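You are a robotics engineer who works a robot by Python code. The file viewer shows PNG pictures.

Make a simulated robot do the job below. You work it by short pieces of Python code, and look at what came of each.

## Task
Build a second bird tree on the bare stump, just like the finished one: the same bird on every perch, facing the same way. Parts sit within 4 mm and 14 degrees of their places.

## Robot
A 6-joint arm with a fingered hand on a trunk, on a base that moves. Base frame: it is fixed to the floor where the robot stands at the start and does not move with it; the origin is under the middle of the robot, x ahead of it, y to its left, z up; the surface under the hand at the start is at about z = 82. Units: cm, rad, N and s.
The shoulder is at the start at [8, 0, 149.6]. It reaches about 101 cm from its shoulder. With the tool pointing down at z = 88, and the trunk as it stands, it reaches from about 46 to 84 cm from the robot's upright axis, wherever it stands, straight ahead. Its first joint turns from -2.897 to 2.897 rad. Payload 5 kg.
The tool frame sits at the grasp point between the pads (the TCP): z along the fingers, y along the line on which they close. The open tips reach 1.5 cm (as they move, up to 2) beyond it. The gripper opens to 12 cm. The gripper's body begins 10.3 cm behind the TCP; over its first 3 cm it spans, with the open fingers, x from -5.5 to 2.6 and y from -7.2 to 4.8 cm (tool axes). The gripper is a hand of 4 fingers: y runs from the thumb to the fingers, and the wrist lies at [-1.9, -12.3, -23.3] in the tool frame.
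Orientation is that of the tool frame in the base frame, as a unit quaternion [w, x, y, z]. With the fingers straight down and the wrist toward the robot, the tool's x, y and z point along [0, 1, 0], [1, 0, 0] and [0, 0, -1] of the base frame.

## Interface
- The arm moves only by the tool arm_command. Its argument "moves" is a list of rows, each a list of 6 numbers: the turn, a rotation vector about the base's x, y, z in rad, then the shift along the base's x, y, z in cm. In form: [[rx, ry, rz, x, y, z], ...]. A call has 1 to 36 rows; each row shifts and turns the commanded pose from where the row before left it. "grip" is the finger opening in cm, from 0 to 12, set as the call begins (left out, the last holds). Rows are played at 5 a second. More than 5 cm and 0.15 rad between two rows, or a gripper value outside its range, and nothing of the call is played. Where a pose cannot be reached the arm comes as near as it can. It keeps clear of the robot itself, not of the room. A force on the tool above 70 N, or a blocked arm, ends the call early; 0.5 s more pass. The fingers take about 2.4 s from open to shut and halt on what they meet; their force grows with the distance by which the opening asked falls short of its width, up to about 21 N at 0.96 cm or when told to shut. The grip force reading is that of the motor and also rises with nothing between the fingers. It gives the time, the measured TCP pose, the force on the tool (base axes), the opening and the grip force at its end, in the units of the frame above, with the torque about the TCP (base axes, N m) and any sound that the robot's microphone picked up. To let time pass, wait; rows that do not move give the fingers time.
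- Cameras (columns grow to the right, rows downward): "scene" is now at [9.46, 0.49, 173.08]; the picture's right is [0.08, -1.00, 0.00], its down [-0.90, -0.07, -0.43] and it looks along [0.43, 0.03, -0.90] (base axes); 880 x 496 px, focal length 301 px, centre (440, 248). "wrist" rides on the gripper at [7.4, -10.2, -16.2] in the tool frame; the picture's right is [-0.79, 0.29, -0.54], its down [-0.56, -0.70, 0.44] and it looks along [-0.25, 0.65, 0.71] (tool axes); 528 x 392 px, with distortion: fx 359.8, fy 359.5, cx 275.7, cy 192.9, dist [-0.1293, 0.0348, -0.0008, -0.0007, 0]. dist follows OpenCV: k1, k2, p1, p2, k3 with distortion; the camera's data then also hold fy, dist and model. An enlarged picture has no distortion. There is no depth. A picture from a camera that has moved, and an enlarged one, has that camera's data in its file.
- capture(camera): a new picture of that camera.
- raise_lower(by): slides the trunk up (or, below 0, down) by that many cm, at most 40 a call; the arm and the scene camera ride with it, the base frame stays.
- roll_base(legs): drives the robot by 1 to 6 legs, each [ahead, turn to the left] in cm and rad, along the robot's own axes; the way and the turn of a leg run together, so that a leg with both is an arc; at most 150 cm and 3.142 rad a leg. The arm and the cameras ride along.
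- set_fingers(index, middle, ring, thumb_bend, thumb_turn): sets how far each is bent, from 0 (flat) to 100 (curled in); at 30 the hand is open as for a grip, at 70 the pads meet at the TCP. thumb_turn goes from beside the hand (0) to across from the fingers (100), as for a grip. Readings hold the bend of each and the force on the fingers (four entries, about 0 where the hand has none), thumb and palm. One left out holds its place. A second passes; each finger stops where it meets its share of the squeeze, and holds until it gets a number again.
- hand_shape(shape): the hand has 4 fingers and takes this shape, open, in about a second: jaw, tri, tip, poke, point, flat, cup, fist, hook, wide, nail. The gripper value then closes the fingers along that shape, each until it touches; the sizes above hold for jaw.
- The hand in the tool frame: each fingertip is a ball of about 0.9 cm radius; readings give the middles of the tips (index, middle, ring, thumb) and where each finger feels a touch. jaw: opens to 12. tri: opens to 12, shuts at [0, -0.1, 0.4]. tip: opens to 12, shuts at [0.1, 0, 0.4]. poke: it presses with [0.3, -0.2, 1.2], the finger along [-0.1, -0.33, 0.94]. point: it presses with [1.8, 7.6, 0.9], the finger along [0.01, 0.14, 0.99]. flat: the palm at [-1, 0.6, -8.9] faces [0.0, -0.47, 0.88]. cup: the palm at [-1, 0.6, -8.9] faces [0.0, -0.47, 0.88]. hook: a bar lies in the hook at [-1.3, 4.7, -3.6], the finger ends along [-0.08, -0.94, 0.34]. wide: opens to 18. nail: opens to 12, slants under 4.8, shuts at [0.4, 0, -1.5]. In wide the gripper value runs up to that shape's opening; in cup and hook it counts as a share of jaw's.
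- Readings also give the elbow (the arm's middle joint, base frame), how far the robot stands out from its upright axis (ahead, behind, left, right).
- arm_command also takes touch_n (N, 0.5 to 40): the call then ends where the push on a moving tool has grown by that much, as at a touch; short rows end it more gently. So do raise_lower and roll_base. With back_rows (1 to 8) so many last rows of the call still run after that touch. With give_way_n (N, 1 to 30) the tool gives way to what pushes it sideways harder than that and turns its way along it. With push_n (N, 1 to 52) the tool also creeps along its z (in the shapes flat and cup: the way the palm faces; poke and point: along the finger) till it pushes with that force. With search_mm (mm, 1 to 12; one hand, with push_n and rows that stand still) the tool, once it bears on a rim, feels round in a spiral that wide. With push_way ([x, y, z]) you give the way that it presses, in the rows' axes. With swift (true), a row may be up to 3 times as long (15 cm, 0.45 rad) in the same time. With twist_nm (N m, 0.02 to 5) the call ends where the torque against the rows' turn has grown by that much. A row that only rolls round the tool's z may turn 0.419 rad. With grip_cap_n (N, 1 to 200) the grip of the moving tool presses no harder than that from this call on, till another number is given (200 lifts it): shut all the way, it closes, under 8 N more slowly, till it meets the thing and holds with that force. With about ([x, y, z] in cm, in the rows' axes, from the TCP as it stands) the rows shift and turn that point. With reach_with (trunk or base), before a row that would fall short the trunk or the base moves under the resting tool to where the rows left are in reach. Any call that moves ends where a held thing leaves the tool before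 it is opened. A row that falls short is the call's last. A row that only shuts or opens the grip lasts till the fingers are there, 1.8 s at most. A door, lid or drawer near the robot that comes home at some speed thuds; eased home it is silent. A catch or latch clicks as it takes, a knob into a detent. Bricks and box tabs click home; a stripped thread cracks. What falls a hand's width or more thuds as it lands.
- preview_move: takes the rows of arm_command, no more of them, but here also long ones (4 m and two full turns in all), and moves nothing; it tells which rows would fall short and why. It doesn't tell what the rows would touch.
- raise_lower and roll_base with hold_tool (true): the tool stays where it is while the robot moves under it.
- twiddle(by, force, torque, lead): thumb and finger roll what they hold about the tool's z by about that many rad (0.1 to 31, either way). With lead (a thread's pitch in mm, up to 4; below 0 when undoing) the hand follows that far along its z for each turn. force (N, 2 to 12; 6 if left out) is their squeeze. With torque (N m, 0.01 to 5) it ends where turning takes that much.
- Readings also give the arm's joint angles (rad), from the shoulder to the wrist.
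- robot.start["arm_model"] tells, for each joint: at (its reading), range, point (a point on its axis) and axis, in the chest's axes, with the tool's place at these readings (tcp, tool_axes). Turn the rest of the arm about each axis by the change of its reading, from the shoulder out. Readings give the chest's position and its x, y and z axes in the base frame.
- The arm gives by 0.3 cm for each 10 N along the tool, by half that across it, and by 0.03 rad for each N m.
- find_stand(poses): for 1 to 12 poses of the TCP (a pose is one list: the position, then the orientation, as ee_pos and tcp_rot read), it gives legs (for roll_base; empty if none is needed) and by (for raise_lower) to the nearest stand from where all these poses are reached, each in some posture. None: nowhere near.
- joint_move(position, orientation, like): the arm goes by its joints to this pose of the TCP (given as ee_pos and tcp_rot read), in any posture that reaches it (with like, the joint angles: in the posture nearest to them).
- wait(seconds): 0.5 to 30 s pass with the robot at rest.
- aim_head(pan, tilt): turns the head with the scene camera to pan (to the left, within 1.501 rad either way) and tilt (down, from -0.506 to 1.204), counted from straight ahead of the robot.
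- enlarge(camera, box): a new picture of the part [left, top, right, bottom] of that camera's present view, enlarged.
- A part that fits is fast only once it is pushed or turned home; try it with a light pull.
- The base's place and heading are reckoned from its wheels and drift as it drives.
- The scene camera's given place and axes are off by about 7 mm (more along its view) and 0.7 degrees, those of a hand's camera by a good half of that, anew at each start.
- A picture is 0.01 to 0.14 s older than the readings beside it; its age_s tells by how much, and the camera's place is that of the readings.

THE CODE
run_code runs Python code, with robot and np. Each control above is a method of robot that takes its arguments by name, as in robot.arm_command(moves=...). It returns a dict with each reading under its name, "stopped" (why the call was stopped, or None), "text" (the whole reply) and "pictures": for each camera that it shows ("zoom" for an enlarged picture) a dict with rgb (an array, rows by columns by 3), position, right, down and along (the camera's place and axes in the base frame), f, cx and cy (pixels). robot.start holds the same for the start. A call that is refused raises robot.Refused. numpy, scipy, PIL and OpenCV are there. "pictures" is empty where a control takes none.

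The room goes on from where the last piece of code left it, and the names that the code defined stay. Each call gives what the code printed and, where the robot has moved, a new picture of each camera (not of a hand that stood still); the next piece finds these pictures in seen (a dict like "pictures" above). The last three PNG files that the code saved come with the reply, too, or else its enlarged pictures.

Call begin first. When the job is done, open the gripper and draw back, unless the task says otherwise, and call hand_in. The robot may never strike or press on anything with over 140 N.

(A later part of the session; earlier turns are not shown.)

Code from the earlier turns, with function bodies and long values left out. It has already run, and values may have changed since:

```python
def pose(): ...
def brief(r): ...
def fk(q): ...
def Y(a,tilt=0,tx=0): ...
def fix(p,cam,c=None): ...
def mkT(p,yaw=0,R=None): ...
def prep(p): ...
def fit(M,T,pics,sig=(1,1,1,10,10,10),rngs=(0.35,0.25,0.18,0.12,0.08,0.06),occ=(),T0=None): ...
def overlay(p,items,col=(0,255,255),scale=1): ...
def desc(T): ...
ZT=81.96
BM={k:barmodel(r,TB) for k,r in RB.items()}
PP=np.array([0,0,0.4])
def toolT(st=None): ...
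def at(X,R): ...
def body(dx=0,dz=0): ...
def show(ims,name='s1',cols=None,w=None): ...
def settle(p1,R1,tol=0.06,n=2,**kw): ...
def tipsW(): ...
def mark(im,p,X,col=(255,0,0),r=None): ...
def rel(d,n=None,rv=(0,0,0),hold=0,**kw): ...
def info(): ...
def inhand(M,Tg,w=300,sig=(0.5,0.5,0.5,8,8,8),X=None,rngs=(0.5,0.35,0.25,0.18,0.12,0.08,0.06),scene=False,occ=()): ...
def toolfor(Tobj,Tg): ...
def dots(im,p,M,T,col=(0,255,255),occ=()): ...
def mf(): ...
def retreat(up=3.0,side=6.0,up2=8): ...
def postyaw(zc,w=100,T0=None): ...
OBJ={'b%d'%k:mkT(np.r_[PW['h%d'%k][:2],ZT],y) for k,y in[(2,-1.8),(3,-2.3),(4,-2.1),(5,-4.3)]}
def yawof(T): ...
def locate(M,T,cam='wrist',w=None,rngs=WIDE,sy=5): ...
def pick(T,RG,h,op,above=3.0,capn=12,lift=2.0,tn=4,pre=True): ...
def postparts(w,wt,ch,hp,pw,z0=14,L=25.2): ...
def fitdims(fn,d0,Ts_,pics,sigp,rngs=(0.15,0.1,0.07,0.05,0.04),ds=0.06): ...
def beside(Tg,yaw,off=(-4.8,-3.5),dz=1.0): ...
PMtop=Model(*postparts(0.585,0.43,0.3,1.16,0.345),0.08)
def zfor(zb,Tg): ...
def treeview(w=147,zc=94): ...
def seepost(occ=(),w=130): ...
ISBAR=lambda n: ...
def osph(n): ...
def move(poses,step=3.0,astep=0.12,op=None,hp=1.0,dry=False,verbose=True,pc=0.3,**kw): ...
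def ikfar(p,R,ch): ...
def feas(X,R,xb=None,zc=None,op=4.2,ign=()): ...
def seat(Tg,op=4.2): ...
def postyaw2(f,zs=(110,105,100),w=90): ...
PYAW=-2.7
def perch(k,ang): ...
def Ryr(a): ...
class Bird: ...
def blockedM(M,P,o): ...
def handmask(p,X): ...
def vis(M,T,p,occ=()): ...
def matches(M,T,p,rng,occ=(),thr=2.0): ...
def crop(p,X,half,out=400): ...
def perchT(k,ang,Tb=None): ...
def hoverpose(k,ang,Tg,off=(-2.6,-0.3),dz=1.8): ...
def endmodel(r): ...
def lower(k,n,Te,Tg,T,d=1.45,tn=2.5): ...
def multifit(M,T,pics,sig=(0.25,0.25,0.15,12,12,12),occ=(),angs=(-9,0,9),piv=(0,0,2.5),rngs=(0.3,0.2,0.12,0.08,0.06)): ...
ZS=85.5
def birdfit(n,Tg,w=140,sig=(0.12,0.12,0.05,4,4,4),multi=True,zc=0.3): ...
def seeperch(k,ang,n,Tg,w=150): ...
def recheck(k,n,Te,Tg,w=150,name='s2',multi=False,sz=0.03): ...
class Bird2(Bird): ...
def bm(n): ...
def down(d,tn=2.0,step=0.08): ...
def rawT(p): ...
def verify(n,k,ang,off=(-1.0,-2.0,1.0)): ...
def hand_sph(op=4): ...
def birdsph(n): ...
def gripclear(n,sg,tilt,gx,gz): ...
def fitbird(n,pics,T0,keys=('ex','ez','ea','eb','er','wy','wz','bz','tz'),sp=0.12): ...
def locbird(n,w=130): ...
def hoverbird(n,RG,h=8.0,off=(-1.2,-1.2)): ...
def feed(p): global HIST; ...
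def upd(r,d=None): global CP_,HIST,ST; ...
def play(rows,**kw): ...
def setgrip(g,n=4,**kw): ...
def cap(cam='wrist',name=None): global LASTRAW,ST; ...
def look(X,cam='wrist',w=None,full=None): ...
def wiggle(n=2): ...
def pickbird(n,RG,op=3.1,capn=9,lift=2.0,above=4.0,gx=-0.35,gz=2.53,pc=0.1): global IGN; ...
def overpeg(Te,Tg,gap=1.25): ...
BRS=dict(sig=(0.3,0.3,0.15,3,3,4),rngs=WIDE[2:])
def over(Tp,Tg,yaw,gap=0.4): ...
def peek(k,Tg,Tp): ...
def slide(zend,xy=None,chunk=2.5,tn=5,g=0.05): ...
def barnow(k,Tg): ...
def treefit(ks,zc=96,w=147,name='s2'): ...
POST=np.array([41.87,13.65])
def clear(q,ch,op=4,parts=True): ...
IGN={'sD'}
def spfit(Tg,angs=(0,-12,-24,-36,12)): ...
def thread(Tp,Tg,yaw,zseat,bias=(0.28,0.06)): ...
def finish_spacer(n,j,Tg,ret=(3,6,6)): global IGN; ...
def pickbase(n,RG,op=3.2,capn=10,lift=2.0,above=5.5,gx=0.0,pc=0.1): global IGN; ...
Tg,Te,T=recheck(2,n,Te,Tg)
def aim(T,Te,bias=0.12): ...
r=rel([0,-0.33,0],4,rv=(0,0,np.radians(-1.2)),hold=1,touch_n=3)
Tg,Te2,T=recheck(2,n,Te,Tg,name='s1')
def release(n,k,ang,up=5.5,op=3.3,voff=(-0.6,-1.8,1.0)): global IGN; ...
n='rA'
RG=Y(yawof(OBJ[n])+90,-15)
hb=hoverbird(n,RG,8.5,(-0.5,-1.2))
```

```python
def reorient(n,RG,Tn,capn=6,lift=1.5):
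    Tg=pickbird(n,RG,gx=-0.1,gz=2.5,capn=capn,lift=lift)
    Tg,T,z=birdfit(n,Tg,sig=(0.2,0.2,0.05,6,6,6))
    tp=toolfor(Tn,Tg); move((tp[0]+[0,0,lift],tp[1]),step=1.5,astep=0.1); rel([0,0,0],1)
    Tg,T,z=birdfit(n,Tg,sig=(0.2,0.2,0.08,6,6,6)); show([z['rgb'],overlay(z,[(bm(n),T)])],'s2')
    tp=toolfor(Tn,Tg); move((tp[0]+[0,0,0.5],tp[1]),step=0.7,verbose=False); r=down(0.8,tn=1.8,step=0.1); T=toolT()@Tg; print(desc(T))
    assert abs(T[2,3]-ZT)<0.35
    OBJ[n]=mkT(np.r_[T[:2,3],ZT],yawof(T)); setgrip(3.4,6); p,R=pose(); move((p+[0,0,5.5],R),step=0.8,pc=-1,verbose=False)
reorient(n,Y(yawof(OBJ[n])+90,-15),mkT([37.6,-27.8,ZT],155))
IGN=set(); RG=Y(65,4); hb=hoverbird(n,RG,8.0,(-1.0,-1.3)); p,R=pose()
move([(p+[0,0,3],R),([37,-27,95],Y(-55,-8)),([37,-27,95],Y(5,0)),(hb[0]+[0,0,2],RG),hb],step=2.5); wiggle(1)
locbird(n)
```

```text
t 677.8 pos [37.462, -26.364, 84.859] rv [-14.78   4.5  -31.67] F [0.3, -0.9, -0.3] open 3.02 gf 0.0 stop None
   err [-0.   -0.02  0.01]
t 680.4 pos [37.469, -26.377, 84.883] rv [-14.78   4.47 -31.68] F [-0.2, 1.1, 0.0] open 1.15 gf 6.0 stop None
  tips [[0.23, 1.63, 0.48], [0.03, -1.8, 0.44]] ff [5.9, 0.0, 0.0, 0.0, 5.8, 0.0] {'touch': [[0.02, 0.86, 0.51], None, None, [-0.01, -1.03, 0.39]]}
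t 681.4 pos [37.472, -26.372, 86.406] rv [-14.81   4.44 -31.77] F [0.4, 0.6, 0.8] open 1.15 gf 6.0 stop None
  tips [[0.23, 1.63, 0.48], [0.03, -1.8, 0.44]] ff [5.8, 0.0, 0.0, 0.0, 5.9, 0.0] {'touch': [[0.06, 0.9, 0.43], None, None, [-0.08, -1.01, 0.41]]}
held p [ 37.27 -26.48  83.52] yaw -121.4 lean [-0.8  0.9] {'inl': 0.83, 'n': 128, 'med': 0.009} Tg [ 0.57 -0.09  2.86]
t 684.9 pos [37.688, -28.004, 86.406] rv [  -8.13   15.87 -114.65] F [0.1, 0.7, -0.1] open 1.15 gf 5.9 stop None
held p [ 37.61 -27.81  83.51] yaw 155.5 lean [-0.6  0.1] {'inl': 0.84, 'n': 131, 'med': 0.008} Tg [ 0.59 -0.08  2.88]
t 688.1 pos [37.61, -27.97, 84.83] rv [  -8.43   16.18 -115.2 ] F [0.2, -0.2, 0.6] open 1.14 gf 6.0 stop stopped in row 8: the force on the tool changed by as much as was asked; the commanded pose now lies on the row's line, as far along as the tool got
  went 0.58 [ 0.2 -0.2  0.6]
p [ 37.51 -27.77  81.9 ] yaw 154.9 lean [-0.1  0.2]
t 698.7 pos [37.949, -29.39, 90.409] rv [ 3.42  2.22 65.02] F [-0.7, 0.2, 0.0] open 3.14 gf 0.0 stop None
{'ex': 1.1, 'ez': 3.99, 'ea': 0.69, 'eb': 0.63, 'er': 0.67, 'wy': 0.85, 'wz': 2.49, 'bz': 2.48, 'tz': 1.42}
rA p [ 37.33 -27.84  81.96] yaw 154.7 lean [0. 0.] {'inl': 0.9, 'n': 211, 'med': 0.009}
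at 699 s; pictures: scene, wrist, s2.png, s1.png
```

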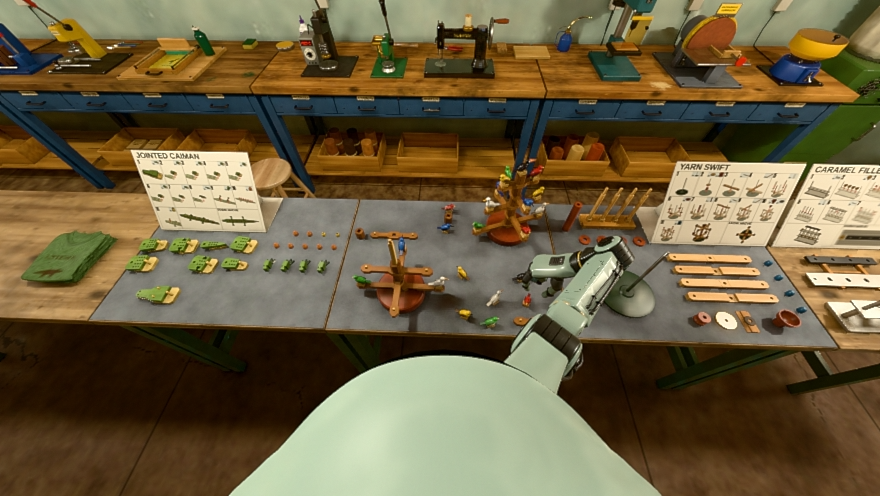

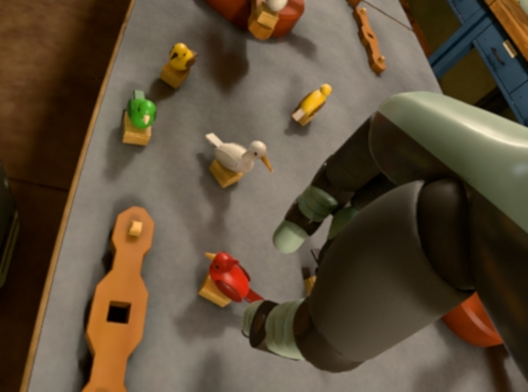

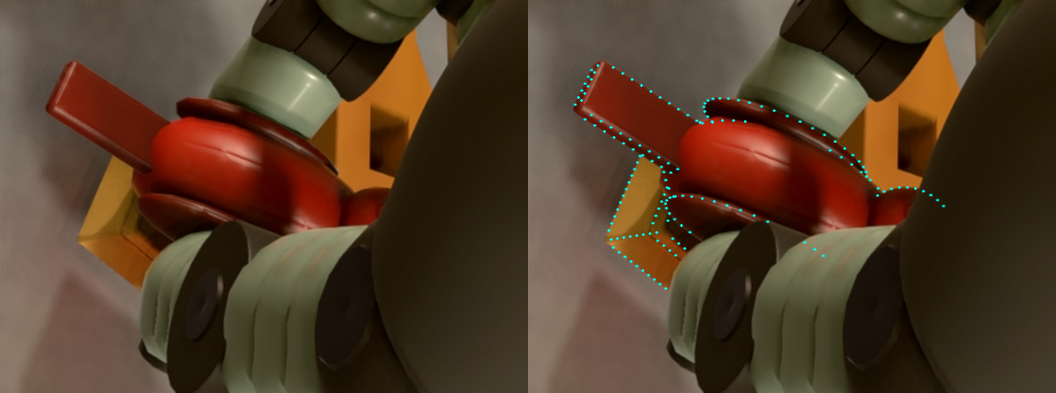

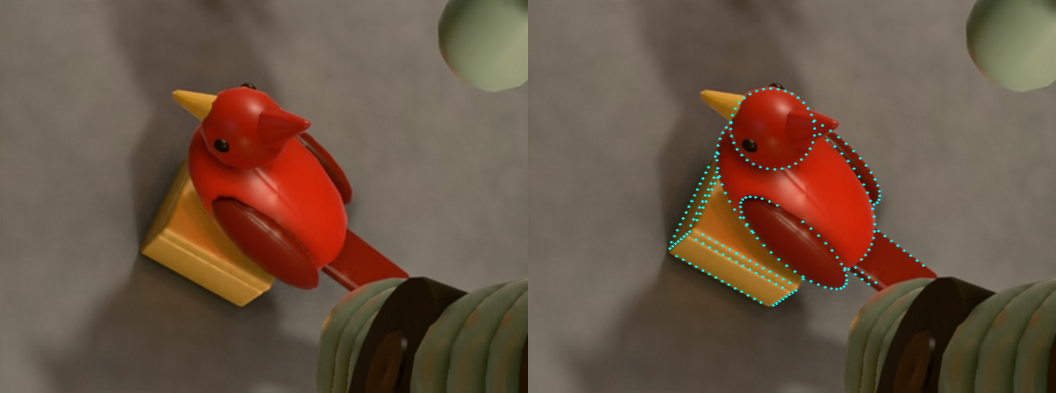

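```python
Tg=pickbase(n,Y(yawof(OBJ[n])-90,2)); print(Tg[:3,3])
Tg,T,z=birdfit(n,Tg,sig=(0.2,0.2,0.05,6,6,6))
p,R=pose(); move((p+[-1,1,5],R),step=2); body(dz=6.5)
hp_=hoverpose(2,180,Tg,off=(-0.9,-2.4),dz=1.8); p,R=pose()
move([([31,-8,98],Y(70,2)),(hp_[0]+[-1,-3,3],hp_[1]),hp_],step=2.5); wiggle(2)
Tg,Te=seeperch(2,180,n,Tg)
tp=overpeg(Te,Tg,gap=1.3); Tg,Te,T=recheck(2,n,Te,Tg)
```

```text
t 706.3 pos [37.347, -27.894, 83.559] rv [ 1.78  1.17 64.56] F [0.6, -0.1, 0.0] open 3.29 gf 0.1 stop stopped in row 7: the force on the tool changed by as much as was asked; the commanded pose now lies on the row's line, as far along as the tool got
   err [ 0.01 -0.04  0.15]
t 708.9 pos [37.331, -27.877, 83.573] rv [ 1.79  1.14 64.56] F [-0.6, -0.5, 0.1] open 1.4 gf 10.0 stop None
  tips [[0.19, 1.56, 0.53], [0.03, -1.78, 0.34]] ff [10.4, 0.1, 0.0, 0.0, 10.1, 0.0] {'touch': [[0.22, 1.05, 0.46], None, None, [0.02, -1.02, 0.37]]}
t 710.0 pos [37.379, -27.843, 85.559] rv [ 1.71  1.03 64.45] F [0.2, -0.4, 0.2] open 1.4 gf 10.2 stop None
  tips [[0.19, 1.56, 0.53], [0.03, -1.78, 0.34]] ff [10.1, 0.1, 0.0, 0.1, 10.1, 0.0] {'touch': [[0.04, 0.9, 0.5], None, None, [0.04, -1.03, 0.25]]}
[-0.04  0.03  1.61]
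held p [ 37.24 -27.94  83.95] yaw 157.2 lean [1.  0.9] {'inl': 0.79, 'n': 132, 'med': 0.011} Tg [ 0.05 -0.14  1.61]
t 711.1 pos [36.431, -26.809, 90.623] rv [ 1.71  1.03 64.45] F [-0.2, 0.0, 0.1] open 1.47 gf 10.1 stop None
t 712.4 pos [36.35, -26.86, 97.0] rv [ 1.8   0.94 64.56] F [-1.0, -0.7, 0.2] open 1.47 gf 10.0 stop None
  base [-16.73, 0.17, -0.002] [-16.66, -0.21, 155.71]
t 716.3 pos [31.77, 11.93, 95.32] rv [ 1.6   0.53 84.72] F [0.2, 0.3, -0.1] open 1.48 gf 10.3 stop None
held p [31.66 11.81 93.77] yaw 175.6 lean [0.  1.1] {'inl': 0.83, 'n': 142, 'med': 0.01} Tg [ 0.07 -0.14  1.61]
perch p [30.8  14.1  91.87] yaw 176.5 lean [0. 0.] {'inl': 0.75, 'n': 156, 'med': 0.017} vs p [31.03 14.16 91.88] yaw 177.3 lean [0. 0.]
   free p [30.89 14.26 91.56] yaw 176.7 lean [1.1 0.1] {'inl': 0.8, 'n': 167, 'med': 0.014}
held p [30.76 14.04 93.2 ] yaw 176.7 lean [0.3 0.1] {'inl': 0.81, 'n': 137, 'med': 0.008} Tg [ 0.08 -0.17  1.61]
perch p [30.74 14.02 91.87] yaw 176.7 lean [ 0. -0.] {'inl': 0.74, 'n': 109, 'med': 0.009} | bird-perch [0.02 0.02 1.33]
at 720 s; pictures: scene, wrist, s1.png, s2.png
```

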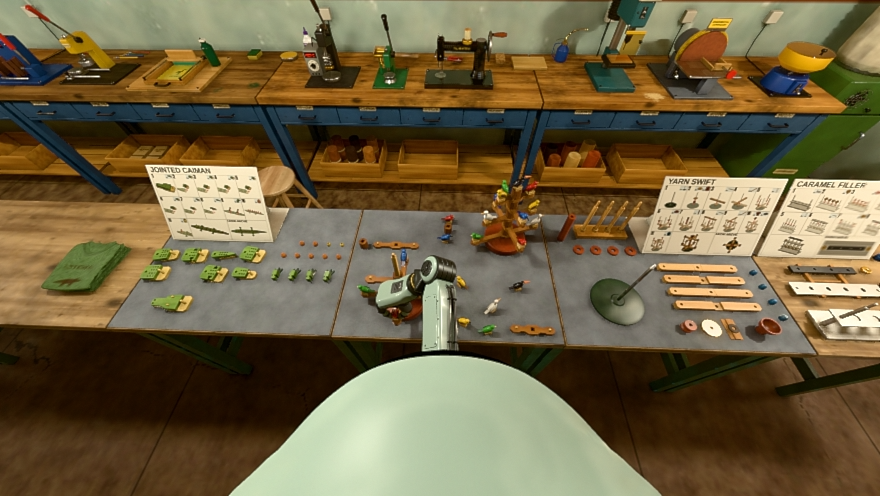

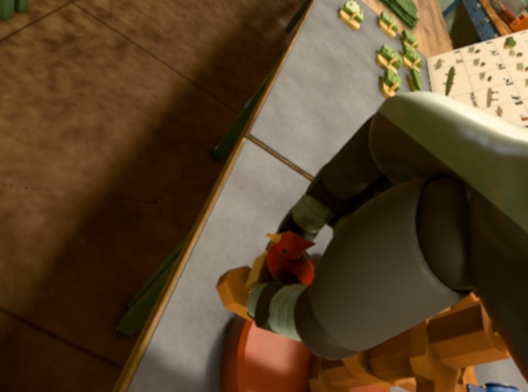

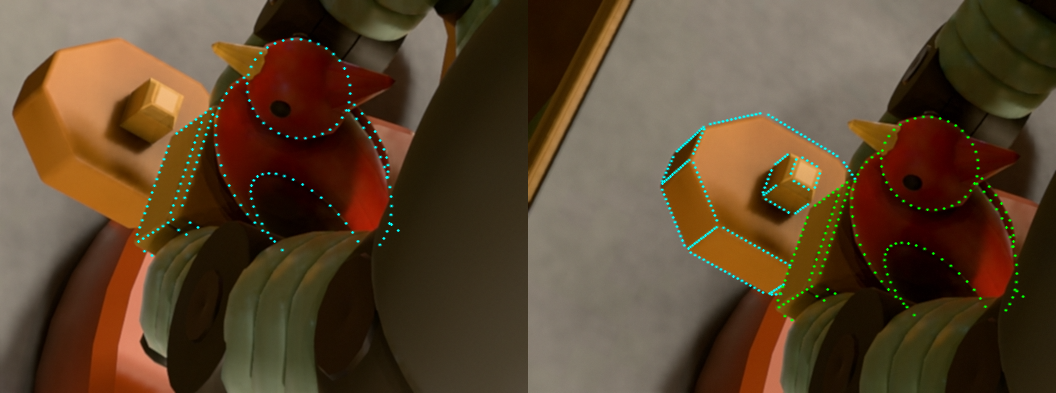

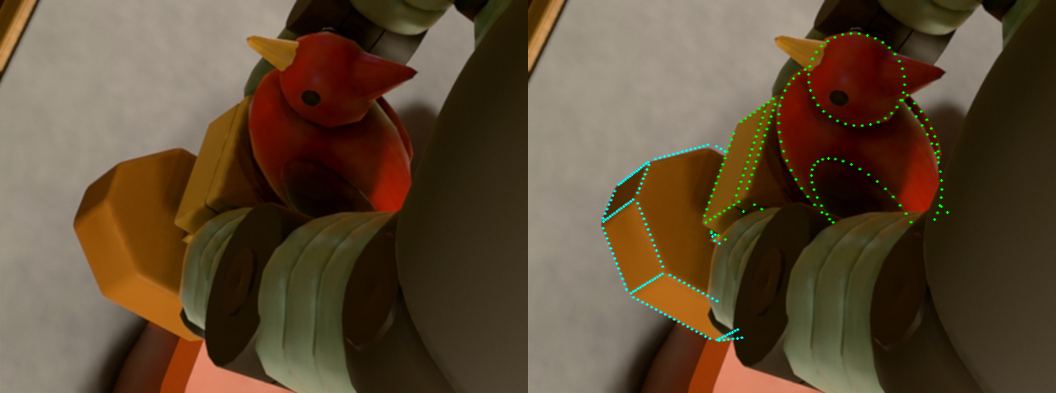

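```python
def insert(k,n,Te,Tg,T,bias=0.12,sz=0.03):
    aim(T,Te,bias); r=down(T[2,3]-Te[2,3]-0.47)
    Tg,Te2,T=recheck(k,n,Te,Tg,name='s1',sz=sz); sh=np.linalg.norm(Te2[:2,3]-Te[:2,3]); print('perch moved',round(sh,2))
    if r['stopped'] or sh>0.2: return False,Tg,Te2,T
    r=down(T[2,3]-Te2[2,3]-0.16); Tg,Te3,T=recheck(k,n,Te2,Tg,name='s1',sz=sz); sh=np.linalg.norm(Te3[:2,3]-Te[:2,3]); print('perch moved',round(sh,2))
    return bool(sh<0.25 and T[2,3]-Te3[2,3]<0.35),Tg,Te3,T
ok,Tg,Te2,T=insert(2,n,Te,Tg,T)
if ok: release(n,2,180)
```

```text
shift [-0.07 -0.09]
t 723.3 pos [30.805, 14.057, 93.943] rv [ 2.94 -0.8  85.63] F [0.4, -0.9, 0.4] open 1.48 gf 10.1 stop None
  went 0.88 [ 0.68  0.32 -0.43]
held p [30.72 13.92 92.34] yaw 176.8 lean [-1.8 -0. ] {'inl': 0.83, 'n': 142, 'med': 0.009} Tg [ 0.04 -0.16  1.6 ]
perch p [30.78 14.05 91.87] yaw 176.7 lean [ 0. -0.] {'inl': 0.72, 'n': 80, 'med': 0.01} | bird-perch [-0.06 -0.12  0.47]
perch moved 0.05
t 724.7 pos [30.801, 14.032, 93.618] rv [ 2.85 -0.71 85.63] F [0.9, -0.3, 0.5] open 1.48 gf 9.8 stop None
  went 0.32 [ 0.32 -0.1   0.33]
held p [30.68 13.94 92.  ] yaw 176.9 lean [-0.9  0.1] {'inl': 0.85, 'n': 146, 'med': 0.01} Tg [ 0.05 -0.17  1.59]
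perch p [30.74 14.05 91.87] yaw 176.7 lean [-0. -0.] {'inl': 0.76, 'n': 81, 'med': 0.011} | bird-perch [-0.06 -0.1   0.13]
perch moved 0.03
perch p [30.74 14.09 91.88] yaw 177.5 lean [-0. -0.] {'inl': 0.71, 'n': 146, 'med': 0.01}
bird  p [30.72 14.07 91.88] yaw 177.5 lean [0.  0.3] {'inl': 0.89, 'n': 225, 'med': 0.01} | bird-perch [-0.02 -0.02  0.  ]
at 730 s; pictures: scene, wrist, s1.png, s2.png
```

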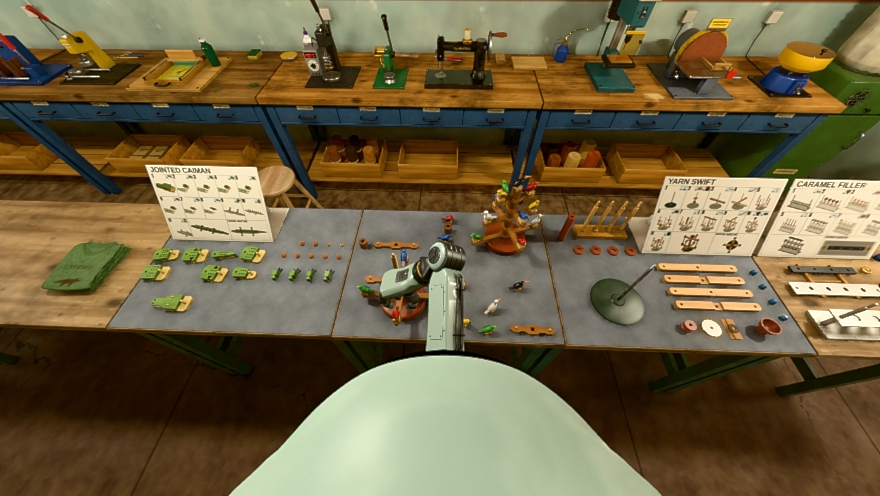

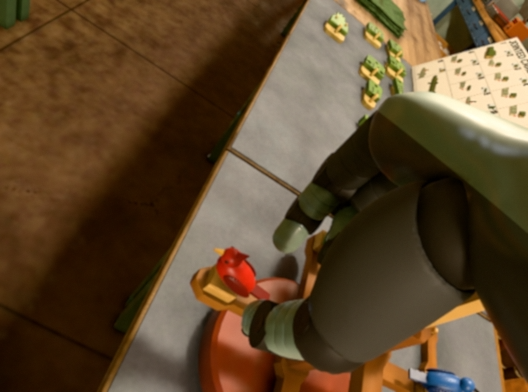

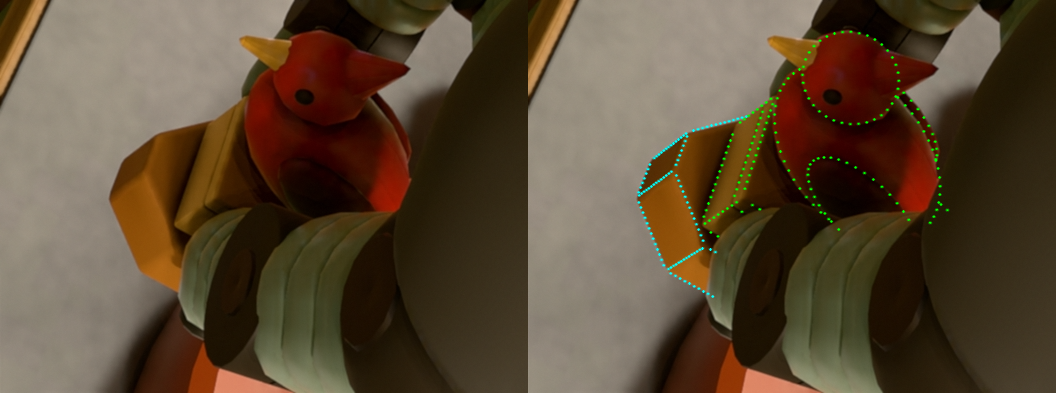

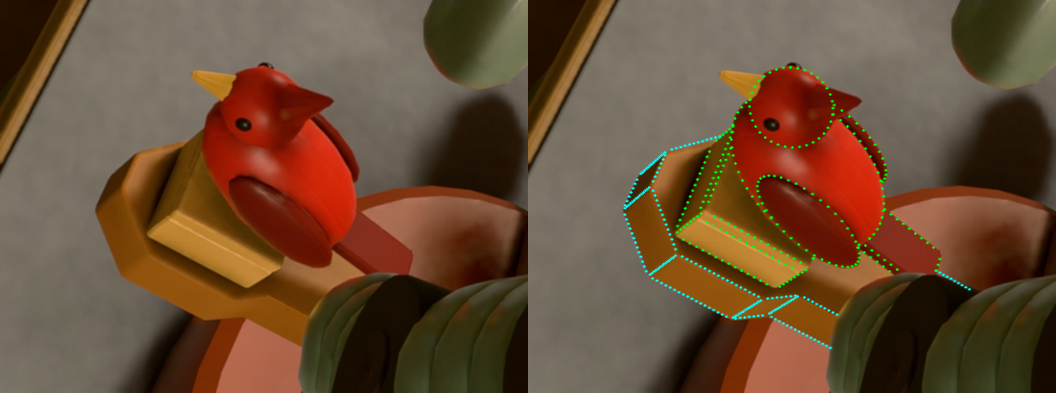

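```python
p,R=pose(); move([(p+[-1,-3,4],R),([34,-3,108],Y(45,5)),([42,-6,114],Y(0,20))],step=3)
TT_=treefit([1,2,3])
for xb,zc in[(-10,146),(-10,151),(-3,152),(-3,156)]:
    print(xb,zc,'b4',[feas([66.15,18.35,83.05],Y(-2.1,tl),xb,zc,4,['b4']) for tl in(34,38)])
    print('   sA',[feas([66.3,31.4,84.35],Y(yw,tl),xb,zc,4,['sA']) for yw,tl in[(-27,30),(-27,15),(-27,0),(63,0),(63,30)]])
print([feas(np.r_[POST,z],Y(-92.7,tl),-19.7,156,3,[]) for z in(114,101.6) for tl in(34,38)])
```

```text
t 733.8 pos [42.0, -6.06, 113.89] rv [20.28  0.24  0.33] F [0.0, -0.5, -0.2] open 3.6 gf 0.0 stop None
bar 1 p [41.9  13.64 85.51] yaw -2.8 lean [-0. -0.] {'inl': 0.58, 'n': 275, 'med': 0.026}
bar 2 p [41.85 13.62 90.5 ] yaw -92.3 lean [-0. -0.] {'inl': 0.77, 'n': 290, 'med': 0.014}
bar 3 p [41.88 13.64 95.51] yaw -3.3 lean [-0. -0.] {'inl': 0.53, 'n': 325, 'med': 0.028}
-10 146 b4 ['mg 0.84 j2 0.50 @b3 0.5 @bA 1.9', 'mg 0.79 j2 0.51 @b3 0.2 @bA 2.0']
   sA ['mg 0.85 j2 0.53 arm_post 0.4 @b3 1.6 @b4 1.2 @sD 1.8', 'mg 0.66 j2 0.69 arm_post 2.9 @b4 2.5', 'no', 'no', 'no']
-10 151 b4 ['mg 0.47 j2 0.61 @bA 1.9', 'mg 0.32 j2 0.67 @bA 2.0']
   sA ['mg 0.53 j2 0.62 arm_post 0.4 @b3 2.8 @b4 1.2', 'no', 'no', 'no', 'no']
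-3 152 b4 ['mg 0.92 j2 0.33 @b3 1.5 @bA 1.9', 'mg 0.87 j2 0.34 @b3 1.1 @bA 2.0']
   sA ['mg 0.92 j2 0.38 arm_post -0.3 @b3 2.3 @b4 1.2 @sD 2.1', 'mg 0.79 j2 0.51 arm_post 1.8 @b4 2.5', 'mg 0.29 j2 0.80 @b4 2.8', 'mg 0.30 j2 0.79 arm_post -0.2 @b4 1.4', 'no']
-3 156 b4 ['mg 0.66 j2 0.41 @bA 1.9', 'mg 0.58 j2 0.44 @b3 2.9 @bA 2.0']
   sA ['mg 0.68 j2 0.45 arm_post -0.2 @b3 2.9 @b4 1.2', 'mg 0.49 j2 0.60 arm_post 2.2 @b4 2.5', 'no', 'no', 'no']
['mg 0.09 j2 0.32 hand_post 1.8', 'mg 0.14 j2 0.28 hand_post 1.8', 'mg 0.30 j2 0.24 hand_post 0.7 @sD 0.8', 'mg 0.35 j2 0.21 hand_post 0.7 @sD 0.7']
at 734 s; pictures: scene, wrist, s2.png
```

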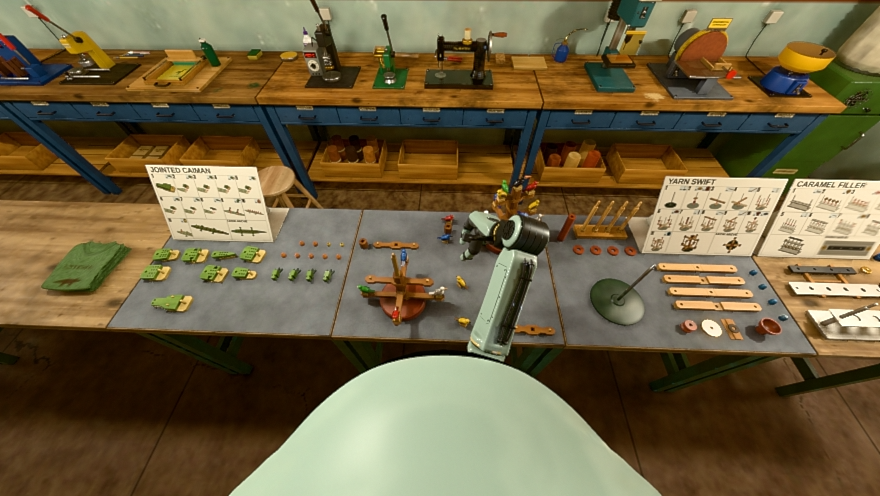

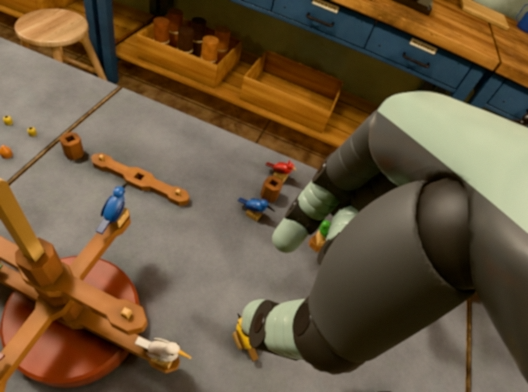

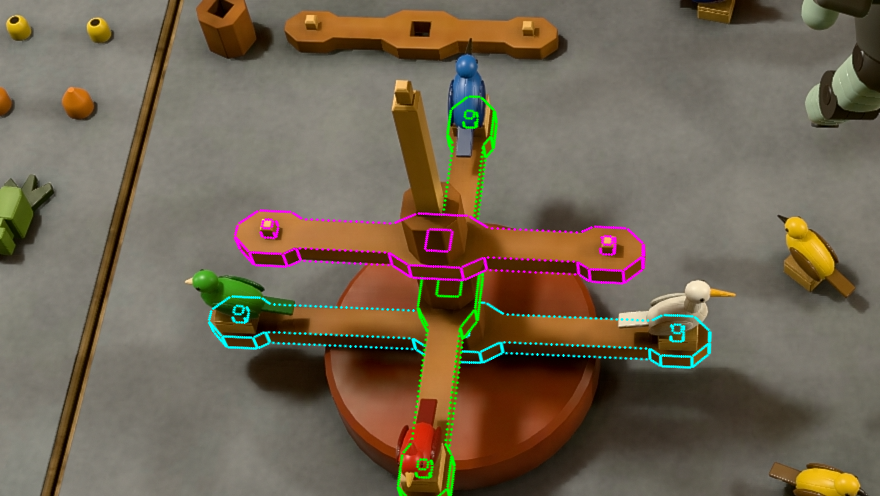

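```python
OBJ['b2']=mkT(np.r_[POST,ZS+5],-92.3); OBJ['b3']=mkT(np.r_[POST,ZS+10],-3.3)
R4=Y(-2.1,35); setgrip(4.0)
move([([52,4,117],R4)],step=3); body(dx=13.5)
move([([67.5,10,104],R4),at([67.5,13,92],R4),at([66.2,17.6,87.3],R4)],step=2); wiggle(1)
T,z=locate(BM[4],OBJ['b4'],w=280); OBJ['b4']=T
zs=look([58,13,94],'scene',w=147)
show([overlay(z,[(BM[4],T)])],'s1'); show([zs['rgb']],'s2')
```

```text
t 736.4 pos [51.94, 3.83, 117.1] rv [34.89 -0.33 -2.39] F [-0.6, -1.1, 0.2] open 4.05 gf 0.1 stop None
t 737.9 pos [65.47, 3.83, 117.2] rv [34.89 -0.66 -2.39] F [0.3, 0.2, 0.2] open 4.05 gf 0.1 stop None
  base [-2.78, -0.02, -0.002] [-3.29, -0.04, 155.64]
t 741.9 pos [66.37, 17.4, 87.45] rv [34.89 -0.33 -2.06] F [0.5, -0.7, -0.3] open 4.05 gf 0.0 stop None
wrist p [65.87 18.72 81.96] yaw -2.3 lean [-0. -0.] {'inl': 0.81, 'n': 272, 'med': 0.016}
at 743 s; pictures: scene, wrist, s1.png, s2.png
```

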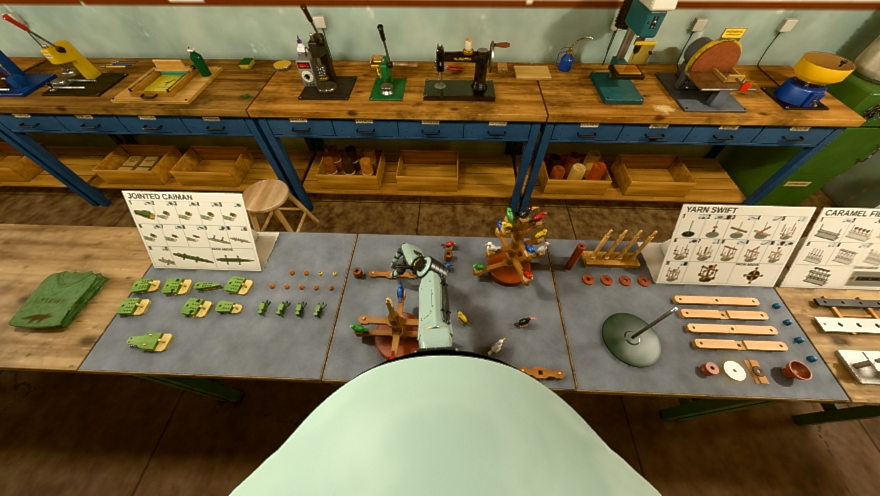

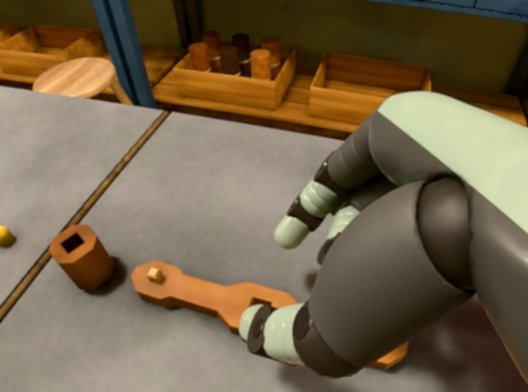

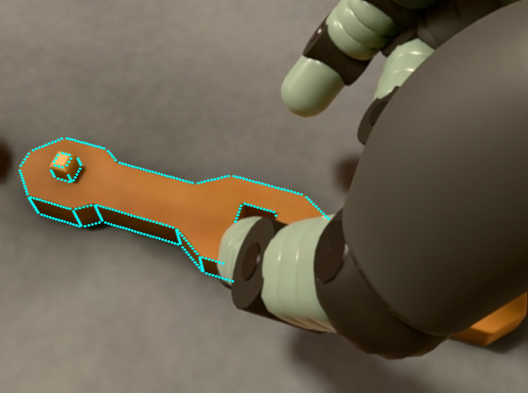

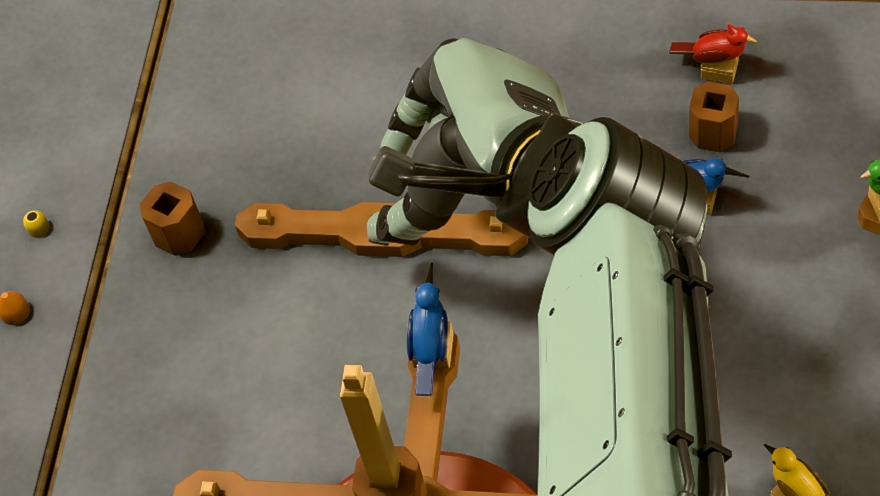

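```python
IGN={'b4'}
T=OBJ['b4'].copy(); T[0,3]+=0.15
Tg=pick(T,Y(-2.3,35),1.08,4.0,above=2.5,lift=2.5,tn=3)
Tg,T,pics=inhand(BM[4],Tg,**BRS)
p,R=pose(); move([(p+[1,-3,12],R),(p+[2,-4,30],R)],step=2); body(dx=-16.7)
move([([52,13,116.5],Y(-45,35))],step=2,astep=0.08)
beside(Tg,PYAW-80,off=(-4.5,-3.8),dz=0.8); wiggle(1)
Tg,T,pics=inhand(BM[4],Tg,**BRS)
Tp,z=seepost([(BM[4],T)])
show([overlay(pics[1],[(BM[4],T)]),overlay(z,[(PMtop,Tp),(BM[4],T)])],'s1'); print(Tg[:3,3],(Tg[:3,3]-PP)@Tg[:3,2])
```

```text
t 746.3 pos [66.15, 18.41, 83.48] rv [34.82 -0.58 -2.06] F [-0.4, 0.4, 0.6] open 4.1 gf 0.1 stop stopped in row 6: the force on the tool changed by as much as was asked; the commanded pose now lies on the row's line, as far along as the tool got
t 748.8 pos [66.16, 18.42, 83.475] rv [34.82 -0.58 -2.06] F [0.8, 0.1, 0.6] open 3.04 gf 5.5 stop None
  tips [[0.11, 2.32, 0.48], [0.07, -2.31, 0.26]] ff [4.3, 0.0, 0.0, 0.0, 4.8, 0.0] {'touch': [[0.09, 1.74, 0.41], None, None, [-0.08, -1.6, 0.46]]}
t 750.4 pos [66.097, 18.524, 86.013] rv [34.82 -0.74 -2.06] F [0.9, -0.4, -0.5] open 2.99 gf 5.0 stop None
  tips [[0.11, 2.32, 0.48], [0.16, -2.35, 0.29]] ff [3.8, 0.0, 0.0, 0.0, 3.8, 0.0] {'touch': [[0.0, 1.73, 0.43], None, None, [0.16, -1.52, 0.28]]}
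held p [66.03 18.73 84.36] yaw -2.9 lean [ 2.1 -1. ] {'inl': 0.72, 'n': 490, 'med': 0.02}
t 754.2 pos [68.28, 14.4, 116.05] rv [34.82 -0.74 -2.06] F [0.8, -0.8, -0.5] open 2.88 gf 5.3 stop None
t 755.9 pos [51.59, 14.29, 115.82] rv [34.89 -0.66 -1.89] F [0.5, -1.2, -1.6] open 2.72 gf 5.3 stop None
  base [-19.59, -0.14, -0.003] [-19.4, -0.09, 155.7]
t 758.3 pos [51.908, 13.081, 116.69] rv [ 33.1  -14.19 -43.65] F [-0.2, 0.8, -0.3] open 3.11 gf 5.1 stop None
t 760.7 pos [37.08, 17.38, 114.49] rv [ 26.72 -25.65 -78.54] F [-0.5, 0.5, 0.2] open 2.82 gf 5.9 stop None
held p [ 37.4   17.25 112.31] yaw -81.1 lean [-1.8  4. ] {'inl': 0.6, 'n': 405, 'med': 0.019}
post p [41.85 13.96 85.48] yaw -2.7 lean [0. 0.] {'inl': 0.8, 'n': 66, 'med': 0.011}
[-0.85  0.1   1.74] -1.5887283260392215
at 763 s; pictures: scene, wrist, s1.png
```

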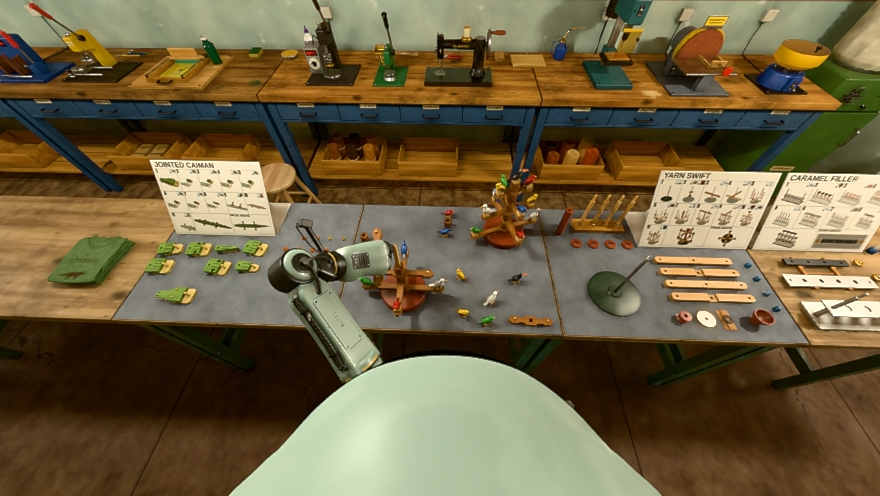

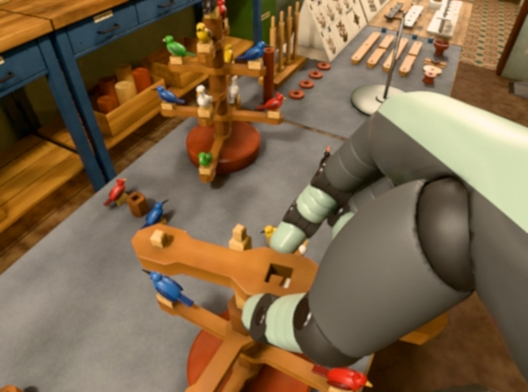

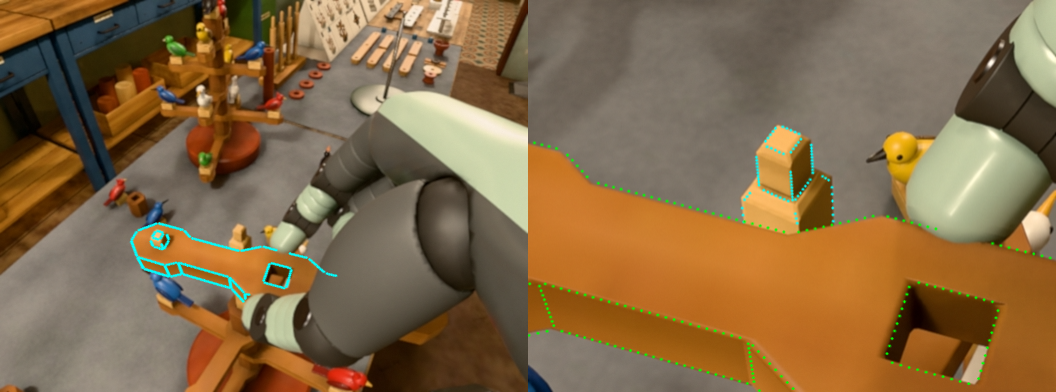

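```python
import inspect
print(pose()); print(Tg); print(Tp)
```

```text
(array([ 37.12,  17.39, 114.22]), array([[ 0.82,  0.14,  0.56],
       [ 0.14, -0.99,  0.05],
       [ 0.56,  0.04, -0.83]]))
[[ 0.03  0.84  0.54 -0.85]
 [ 1.   -0.01 -0.03  0.1 ]
 [-0.02  0.54 -0.84  1.74]
 [ 0.    0.    0.    1.  ]]
[[ 1.    0.05  0.   41.85]
 [-0.05  1.    0.   13.96]
 [-0.   -0.    1.   85.48]
 [ 0.    0.    0.    1.  ]]
at 763 s; pictures: none, as the robot has not moved
```

```python
Tq=Tp.copy(); Tq[:2,3]+=[0,-0.12]
tp=over(Tq,Tg,PYAW-90,gap=0.5)
Tg,T,Tk=peek(4,Tg,Tp); print(desc(T))
```

```text
t 764.7 pos [41.648, 13.854, 114.29] rv [ 26.91 -25.44 -90.88] F [0.1, 0.2, -0.6] open 2.88 gf 5.5 stop None
   err [ 0.02 -0.04  0.02]
held p [ 41.9   13.81 112.4 ] yaw -92.6 lean [-1.1  1.1] {'inl': 0.38, 'n': 262, 'med': 0.026}
peg p [41.66 13.8  85.48] yaw -2.7 lean [-0. -0.] {'inl': 0.45, 'n': 18, 'med': 0.026} | post-bar [-0.24 -0.01]
p [ 41.9   13.81 112.4 ] yaw -92.6 lean [-1.1  1.1]
at 765 s; pictures: scene, wrist, s2.png
```

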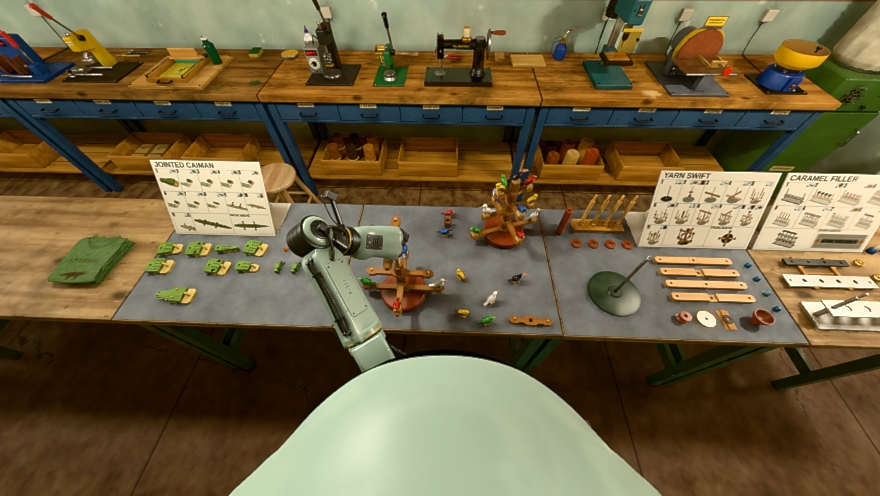

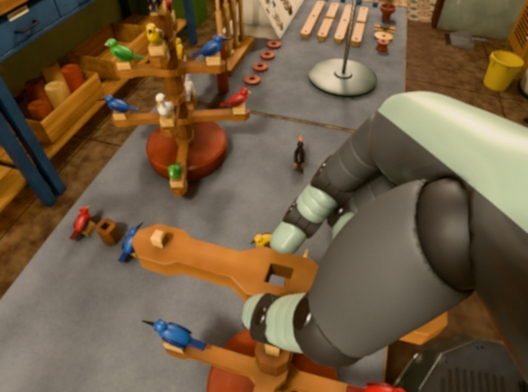

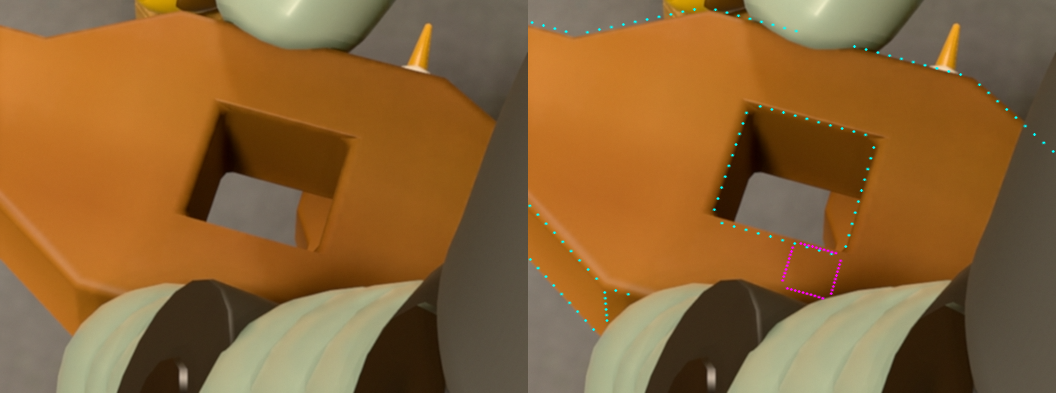

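```python
r=rel([0,0,-1.4],5,hold=1,touch_n=3); brief(r); cap()
Tg,T,Tk=peek(4,Tg,Tp); print(desc(T))
```

```text
t 766.3 pos [41.637, 13.859, 112.877] rv [ 26.74 -25.45 -90.96] F [-0.4, -0.7, 0.2] open 2.92 gf 5.6 stop None
held p [ 41.89  13.76 111.03] yaw -92.2 lean [-0.9  0.6] {'inl': 0.51, 'n': 352, 'med': 0.03}
peg p [41.97 13.89 85.48] yaw -2.7 lean [ 0. -0.] {'inl': 0.7, 'n': 28, 'med': 0.008} | post-bar [0.08 0.13]
p [ 41.89  13.76 111.03] yaw -92.2 lean [-0.9  0.6]
at 766 s; pictures: scene, wrist, s2.png
```

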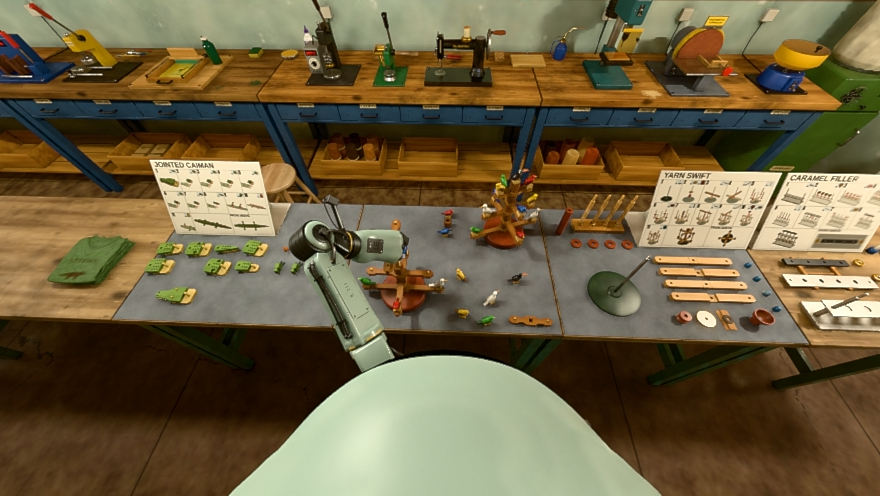

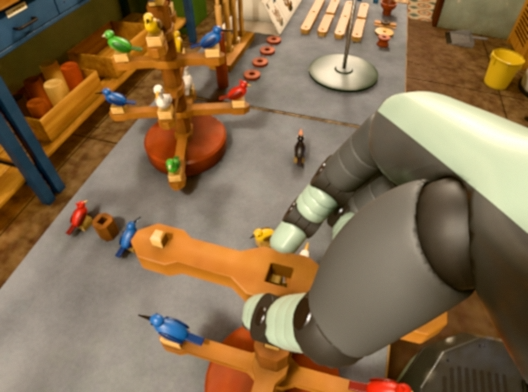

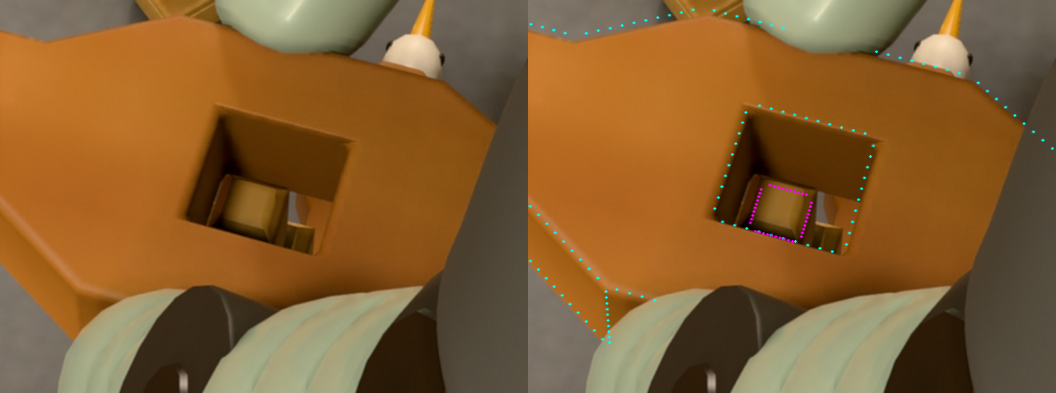

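```python
rel([0.04,0.03,0],1); r=down(1.5,tn=2.5,step=0.12); info(); print((toolT()@Tg)[:3,3]); cap()
z=look((toolT()@Tg)[:3,3]+[0,0,1],w=110); show([z['rgb']],'s2')
```

```text
t 769.1 pos [41.77, 13.83, 112.09] rv [ 26.82 -25.35 -90.85] F [0.6, -0.7, 1.0] open 3.05 gf 6.1 stop stopped in row 10: the force on the tool changed by as much as was asked; the commanded pose now lies on the row's line, as far along as the tool got
  went 0.81 [ 0.6 -0.7  1. ]
  tips [[0.17, 2.27, 0.34], [0.1, -2.36, 0.29]] ff [6.0, 0.1, 0.1, 0.0, 5.7, 0.0] {'touch': [[0.12, 1.5, 0.42], None, None, [0.06, -1.55, 0.29]]}
[ 42.03  13.73 110.22]
at 769 s; pictures: scene, wrist, s2.png
```

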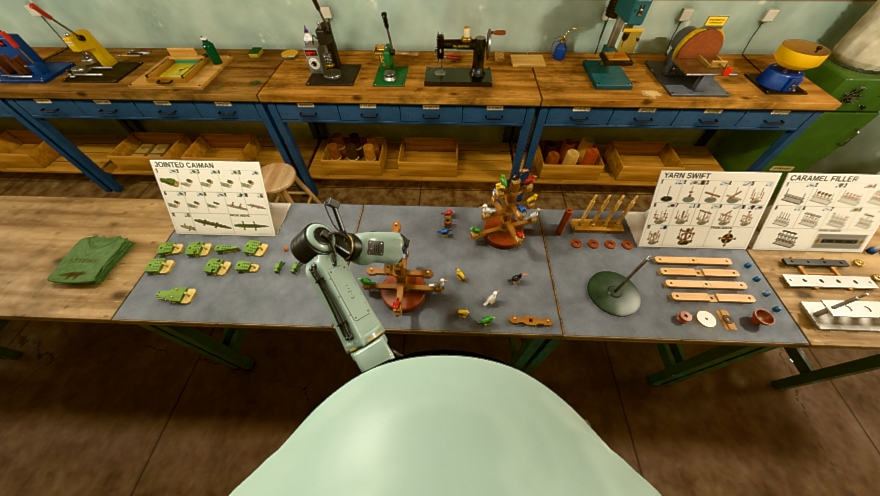

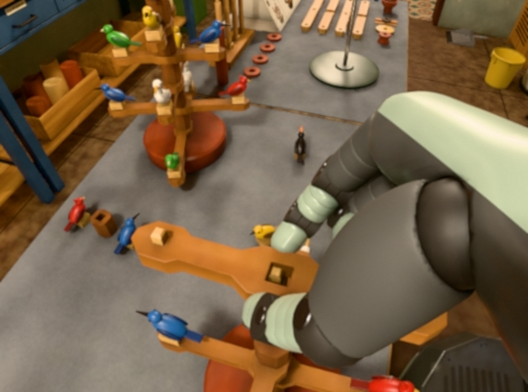

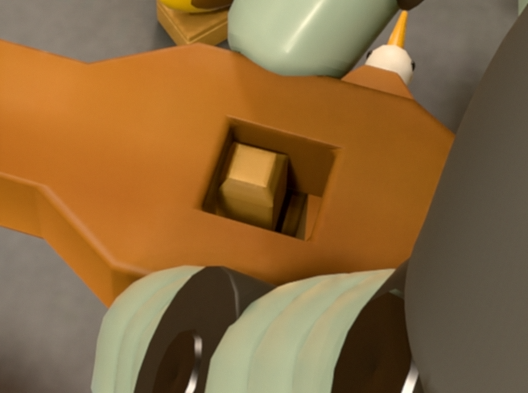

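```python
rel([0,0,0.25],2); rel([0.14,-0.12,0],1,hold=1); r=down(1.3,tn=2.5,step=0.12); info(); print((toolT()@Tg)[:3,3]); cap()
z=look((toolT()@Tg)[:3,3]+[0,0,1],w=110); show([z['rgb']],'s2')
```

```text
t 771.9 pos [41.61, 13.81, 112.08] rv [ 26.74 -25.45 -90.96] F [0.3, -0.7, 1.3] open 3.01 gf 6.3 stop stopped in row 5: the force on the tool changed by as much as was asked; the commanded pose now lies on the row's line, as far along as the tool got
  went 0.31 [ 0.3 -0.7  1.3]
  tips [[0.17, 2.27, 0.34], [0.17, -2.37, 0.29]] ff [5.8, 0.0, 0.0, 0.1, 6.0, 0.0] {'touch': [[0.16, 1.58, 0.41], None, None, [0.12, -1.51, 0.32]]}
[ 41.87  13.71 110.21]
at 772 s; pictures: scene, wrist, s2.png
```

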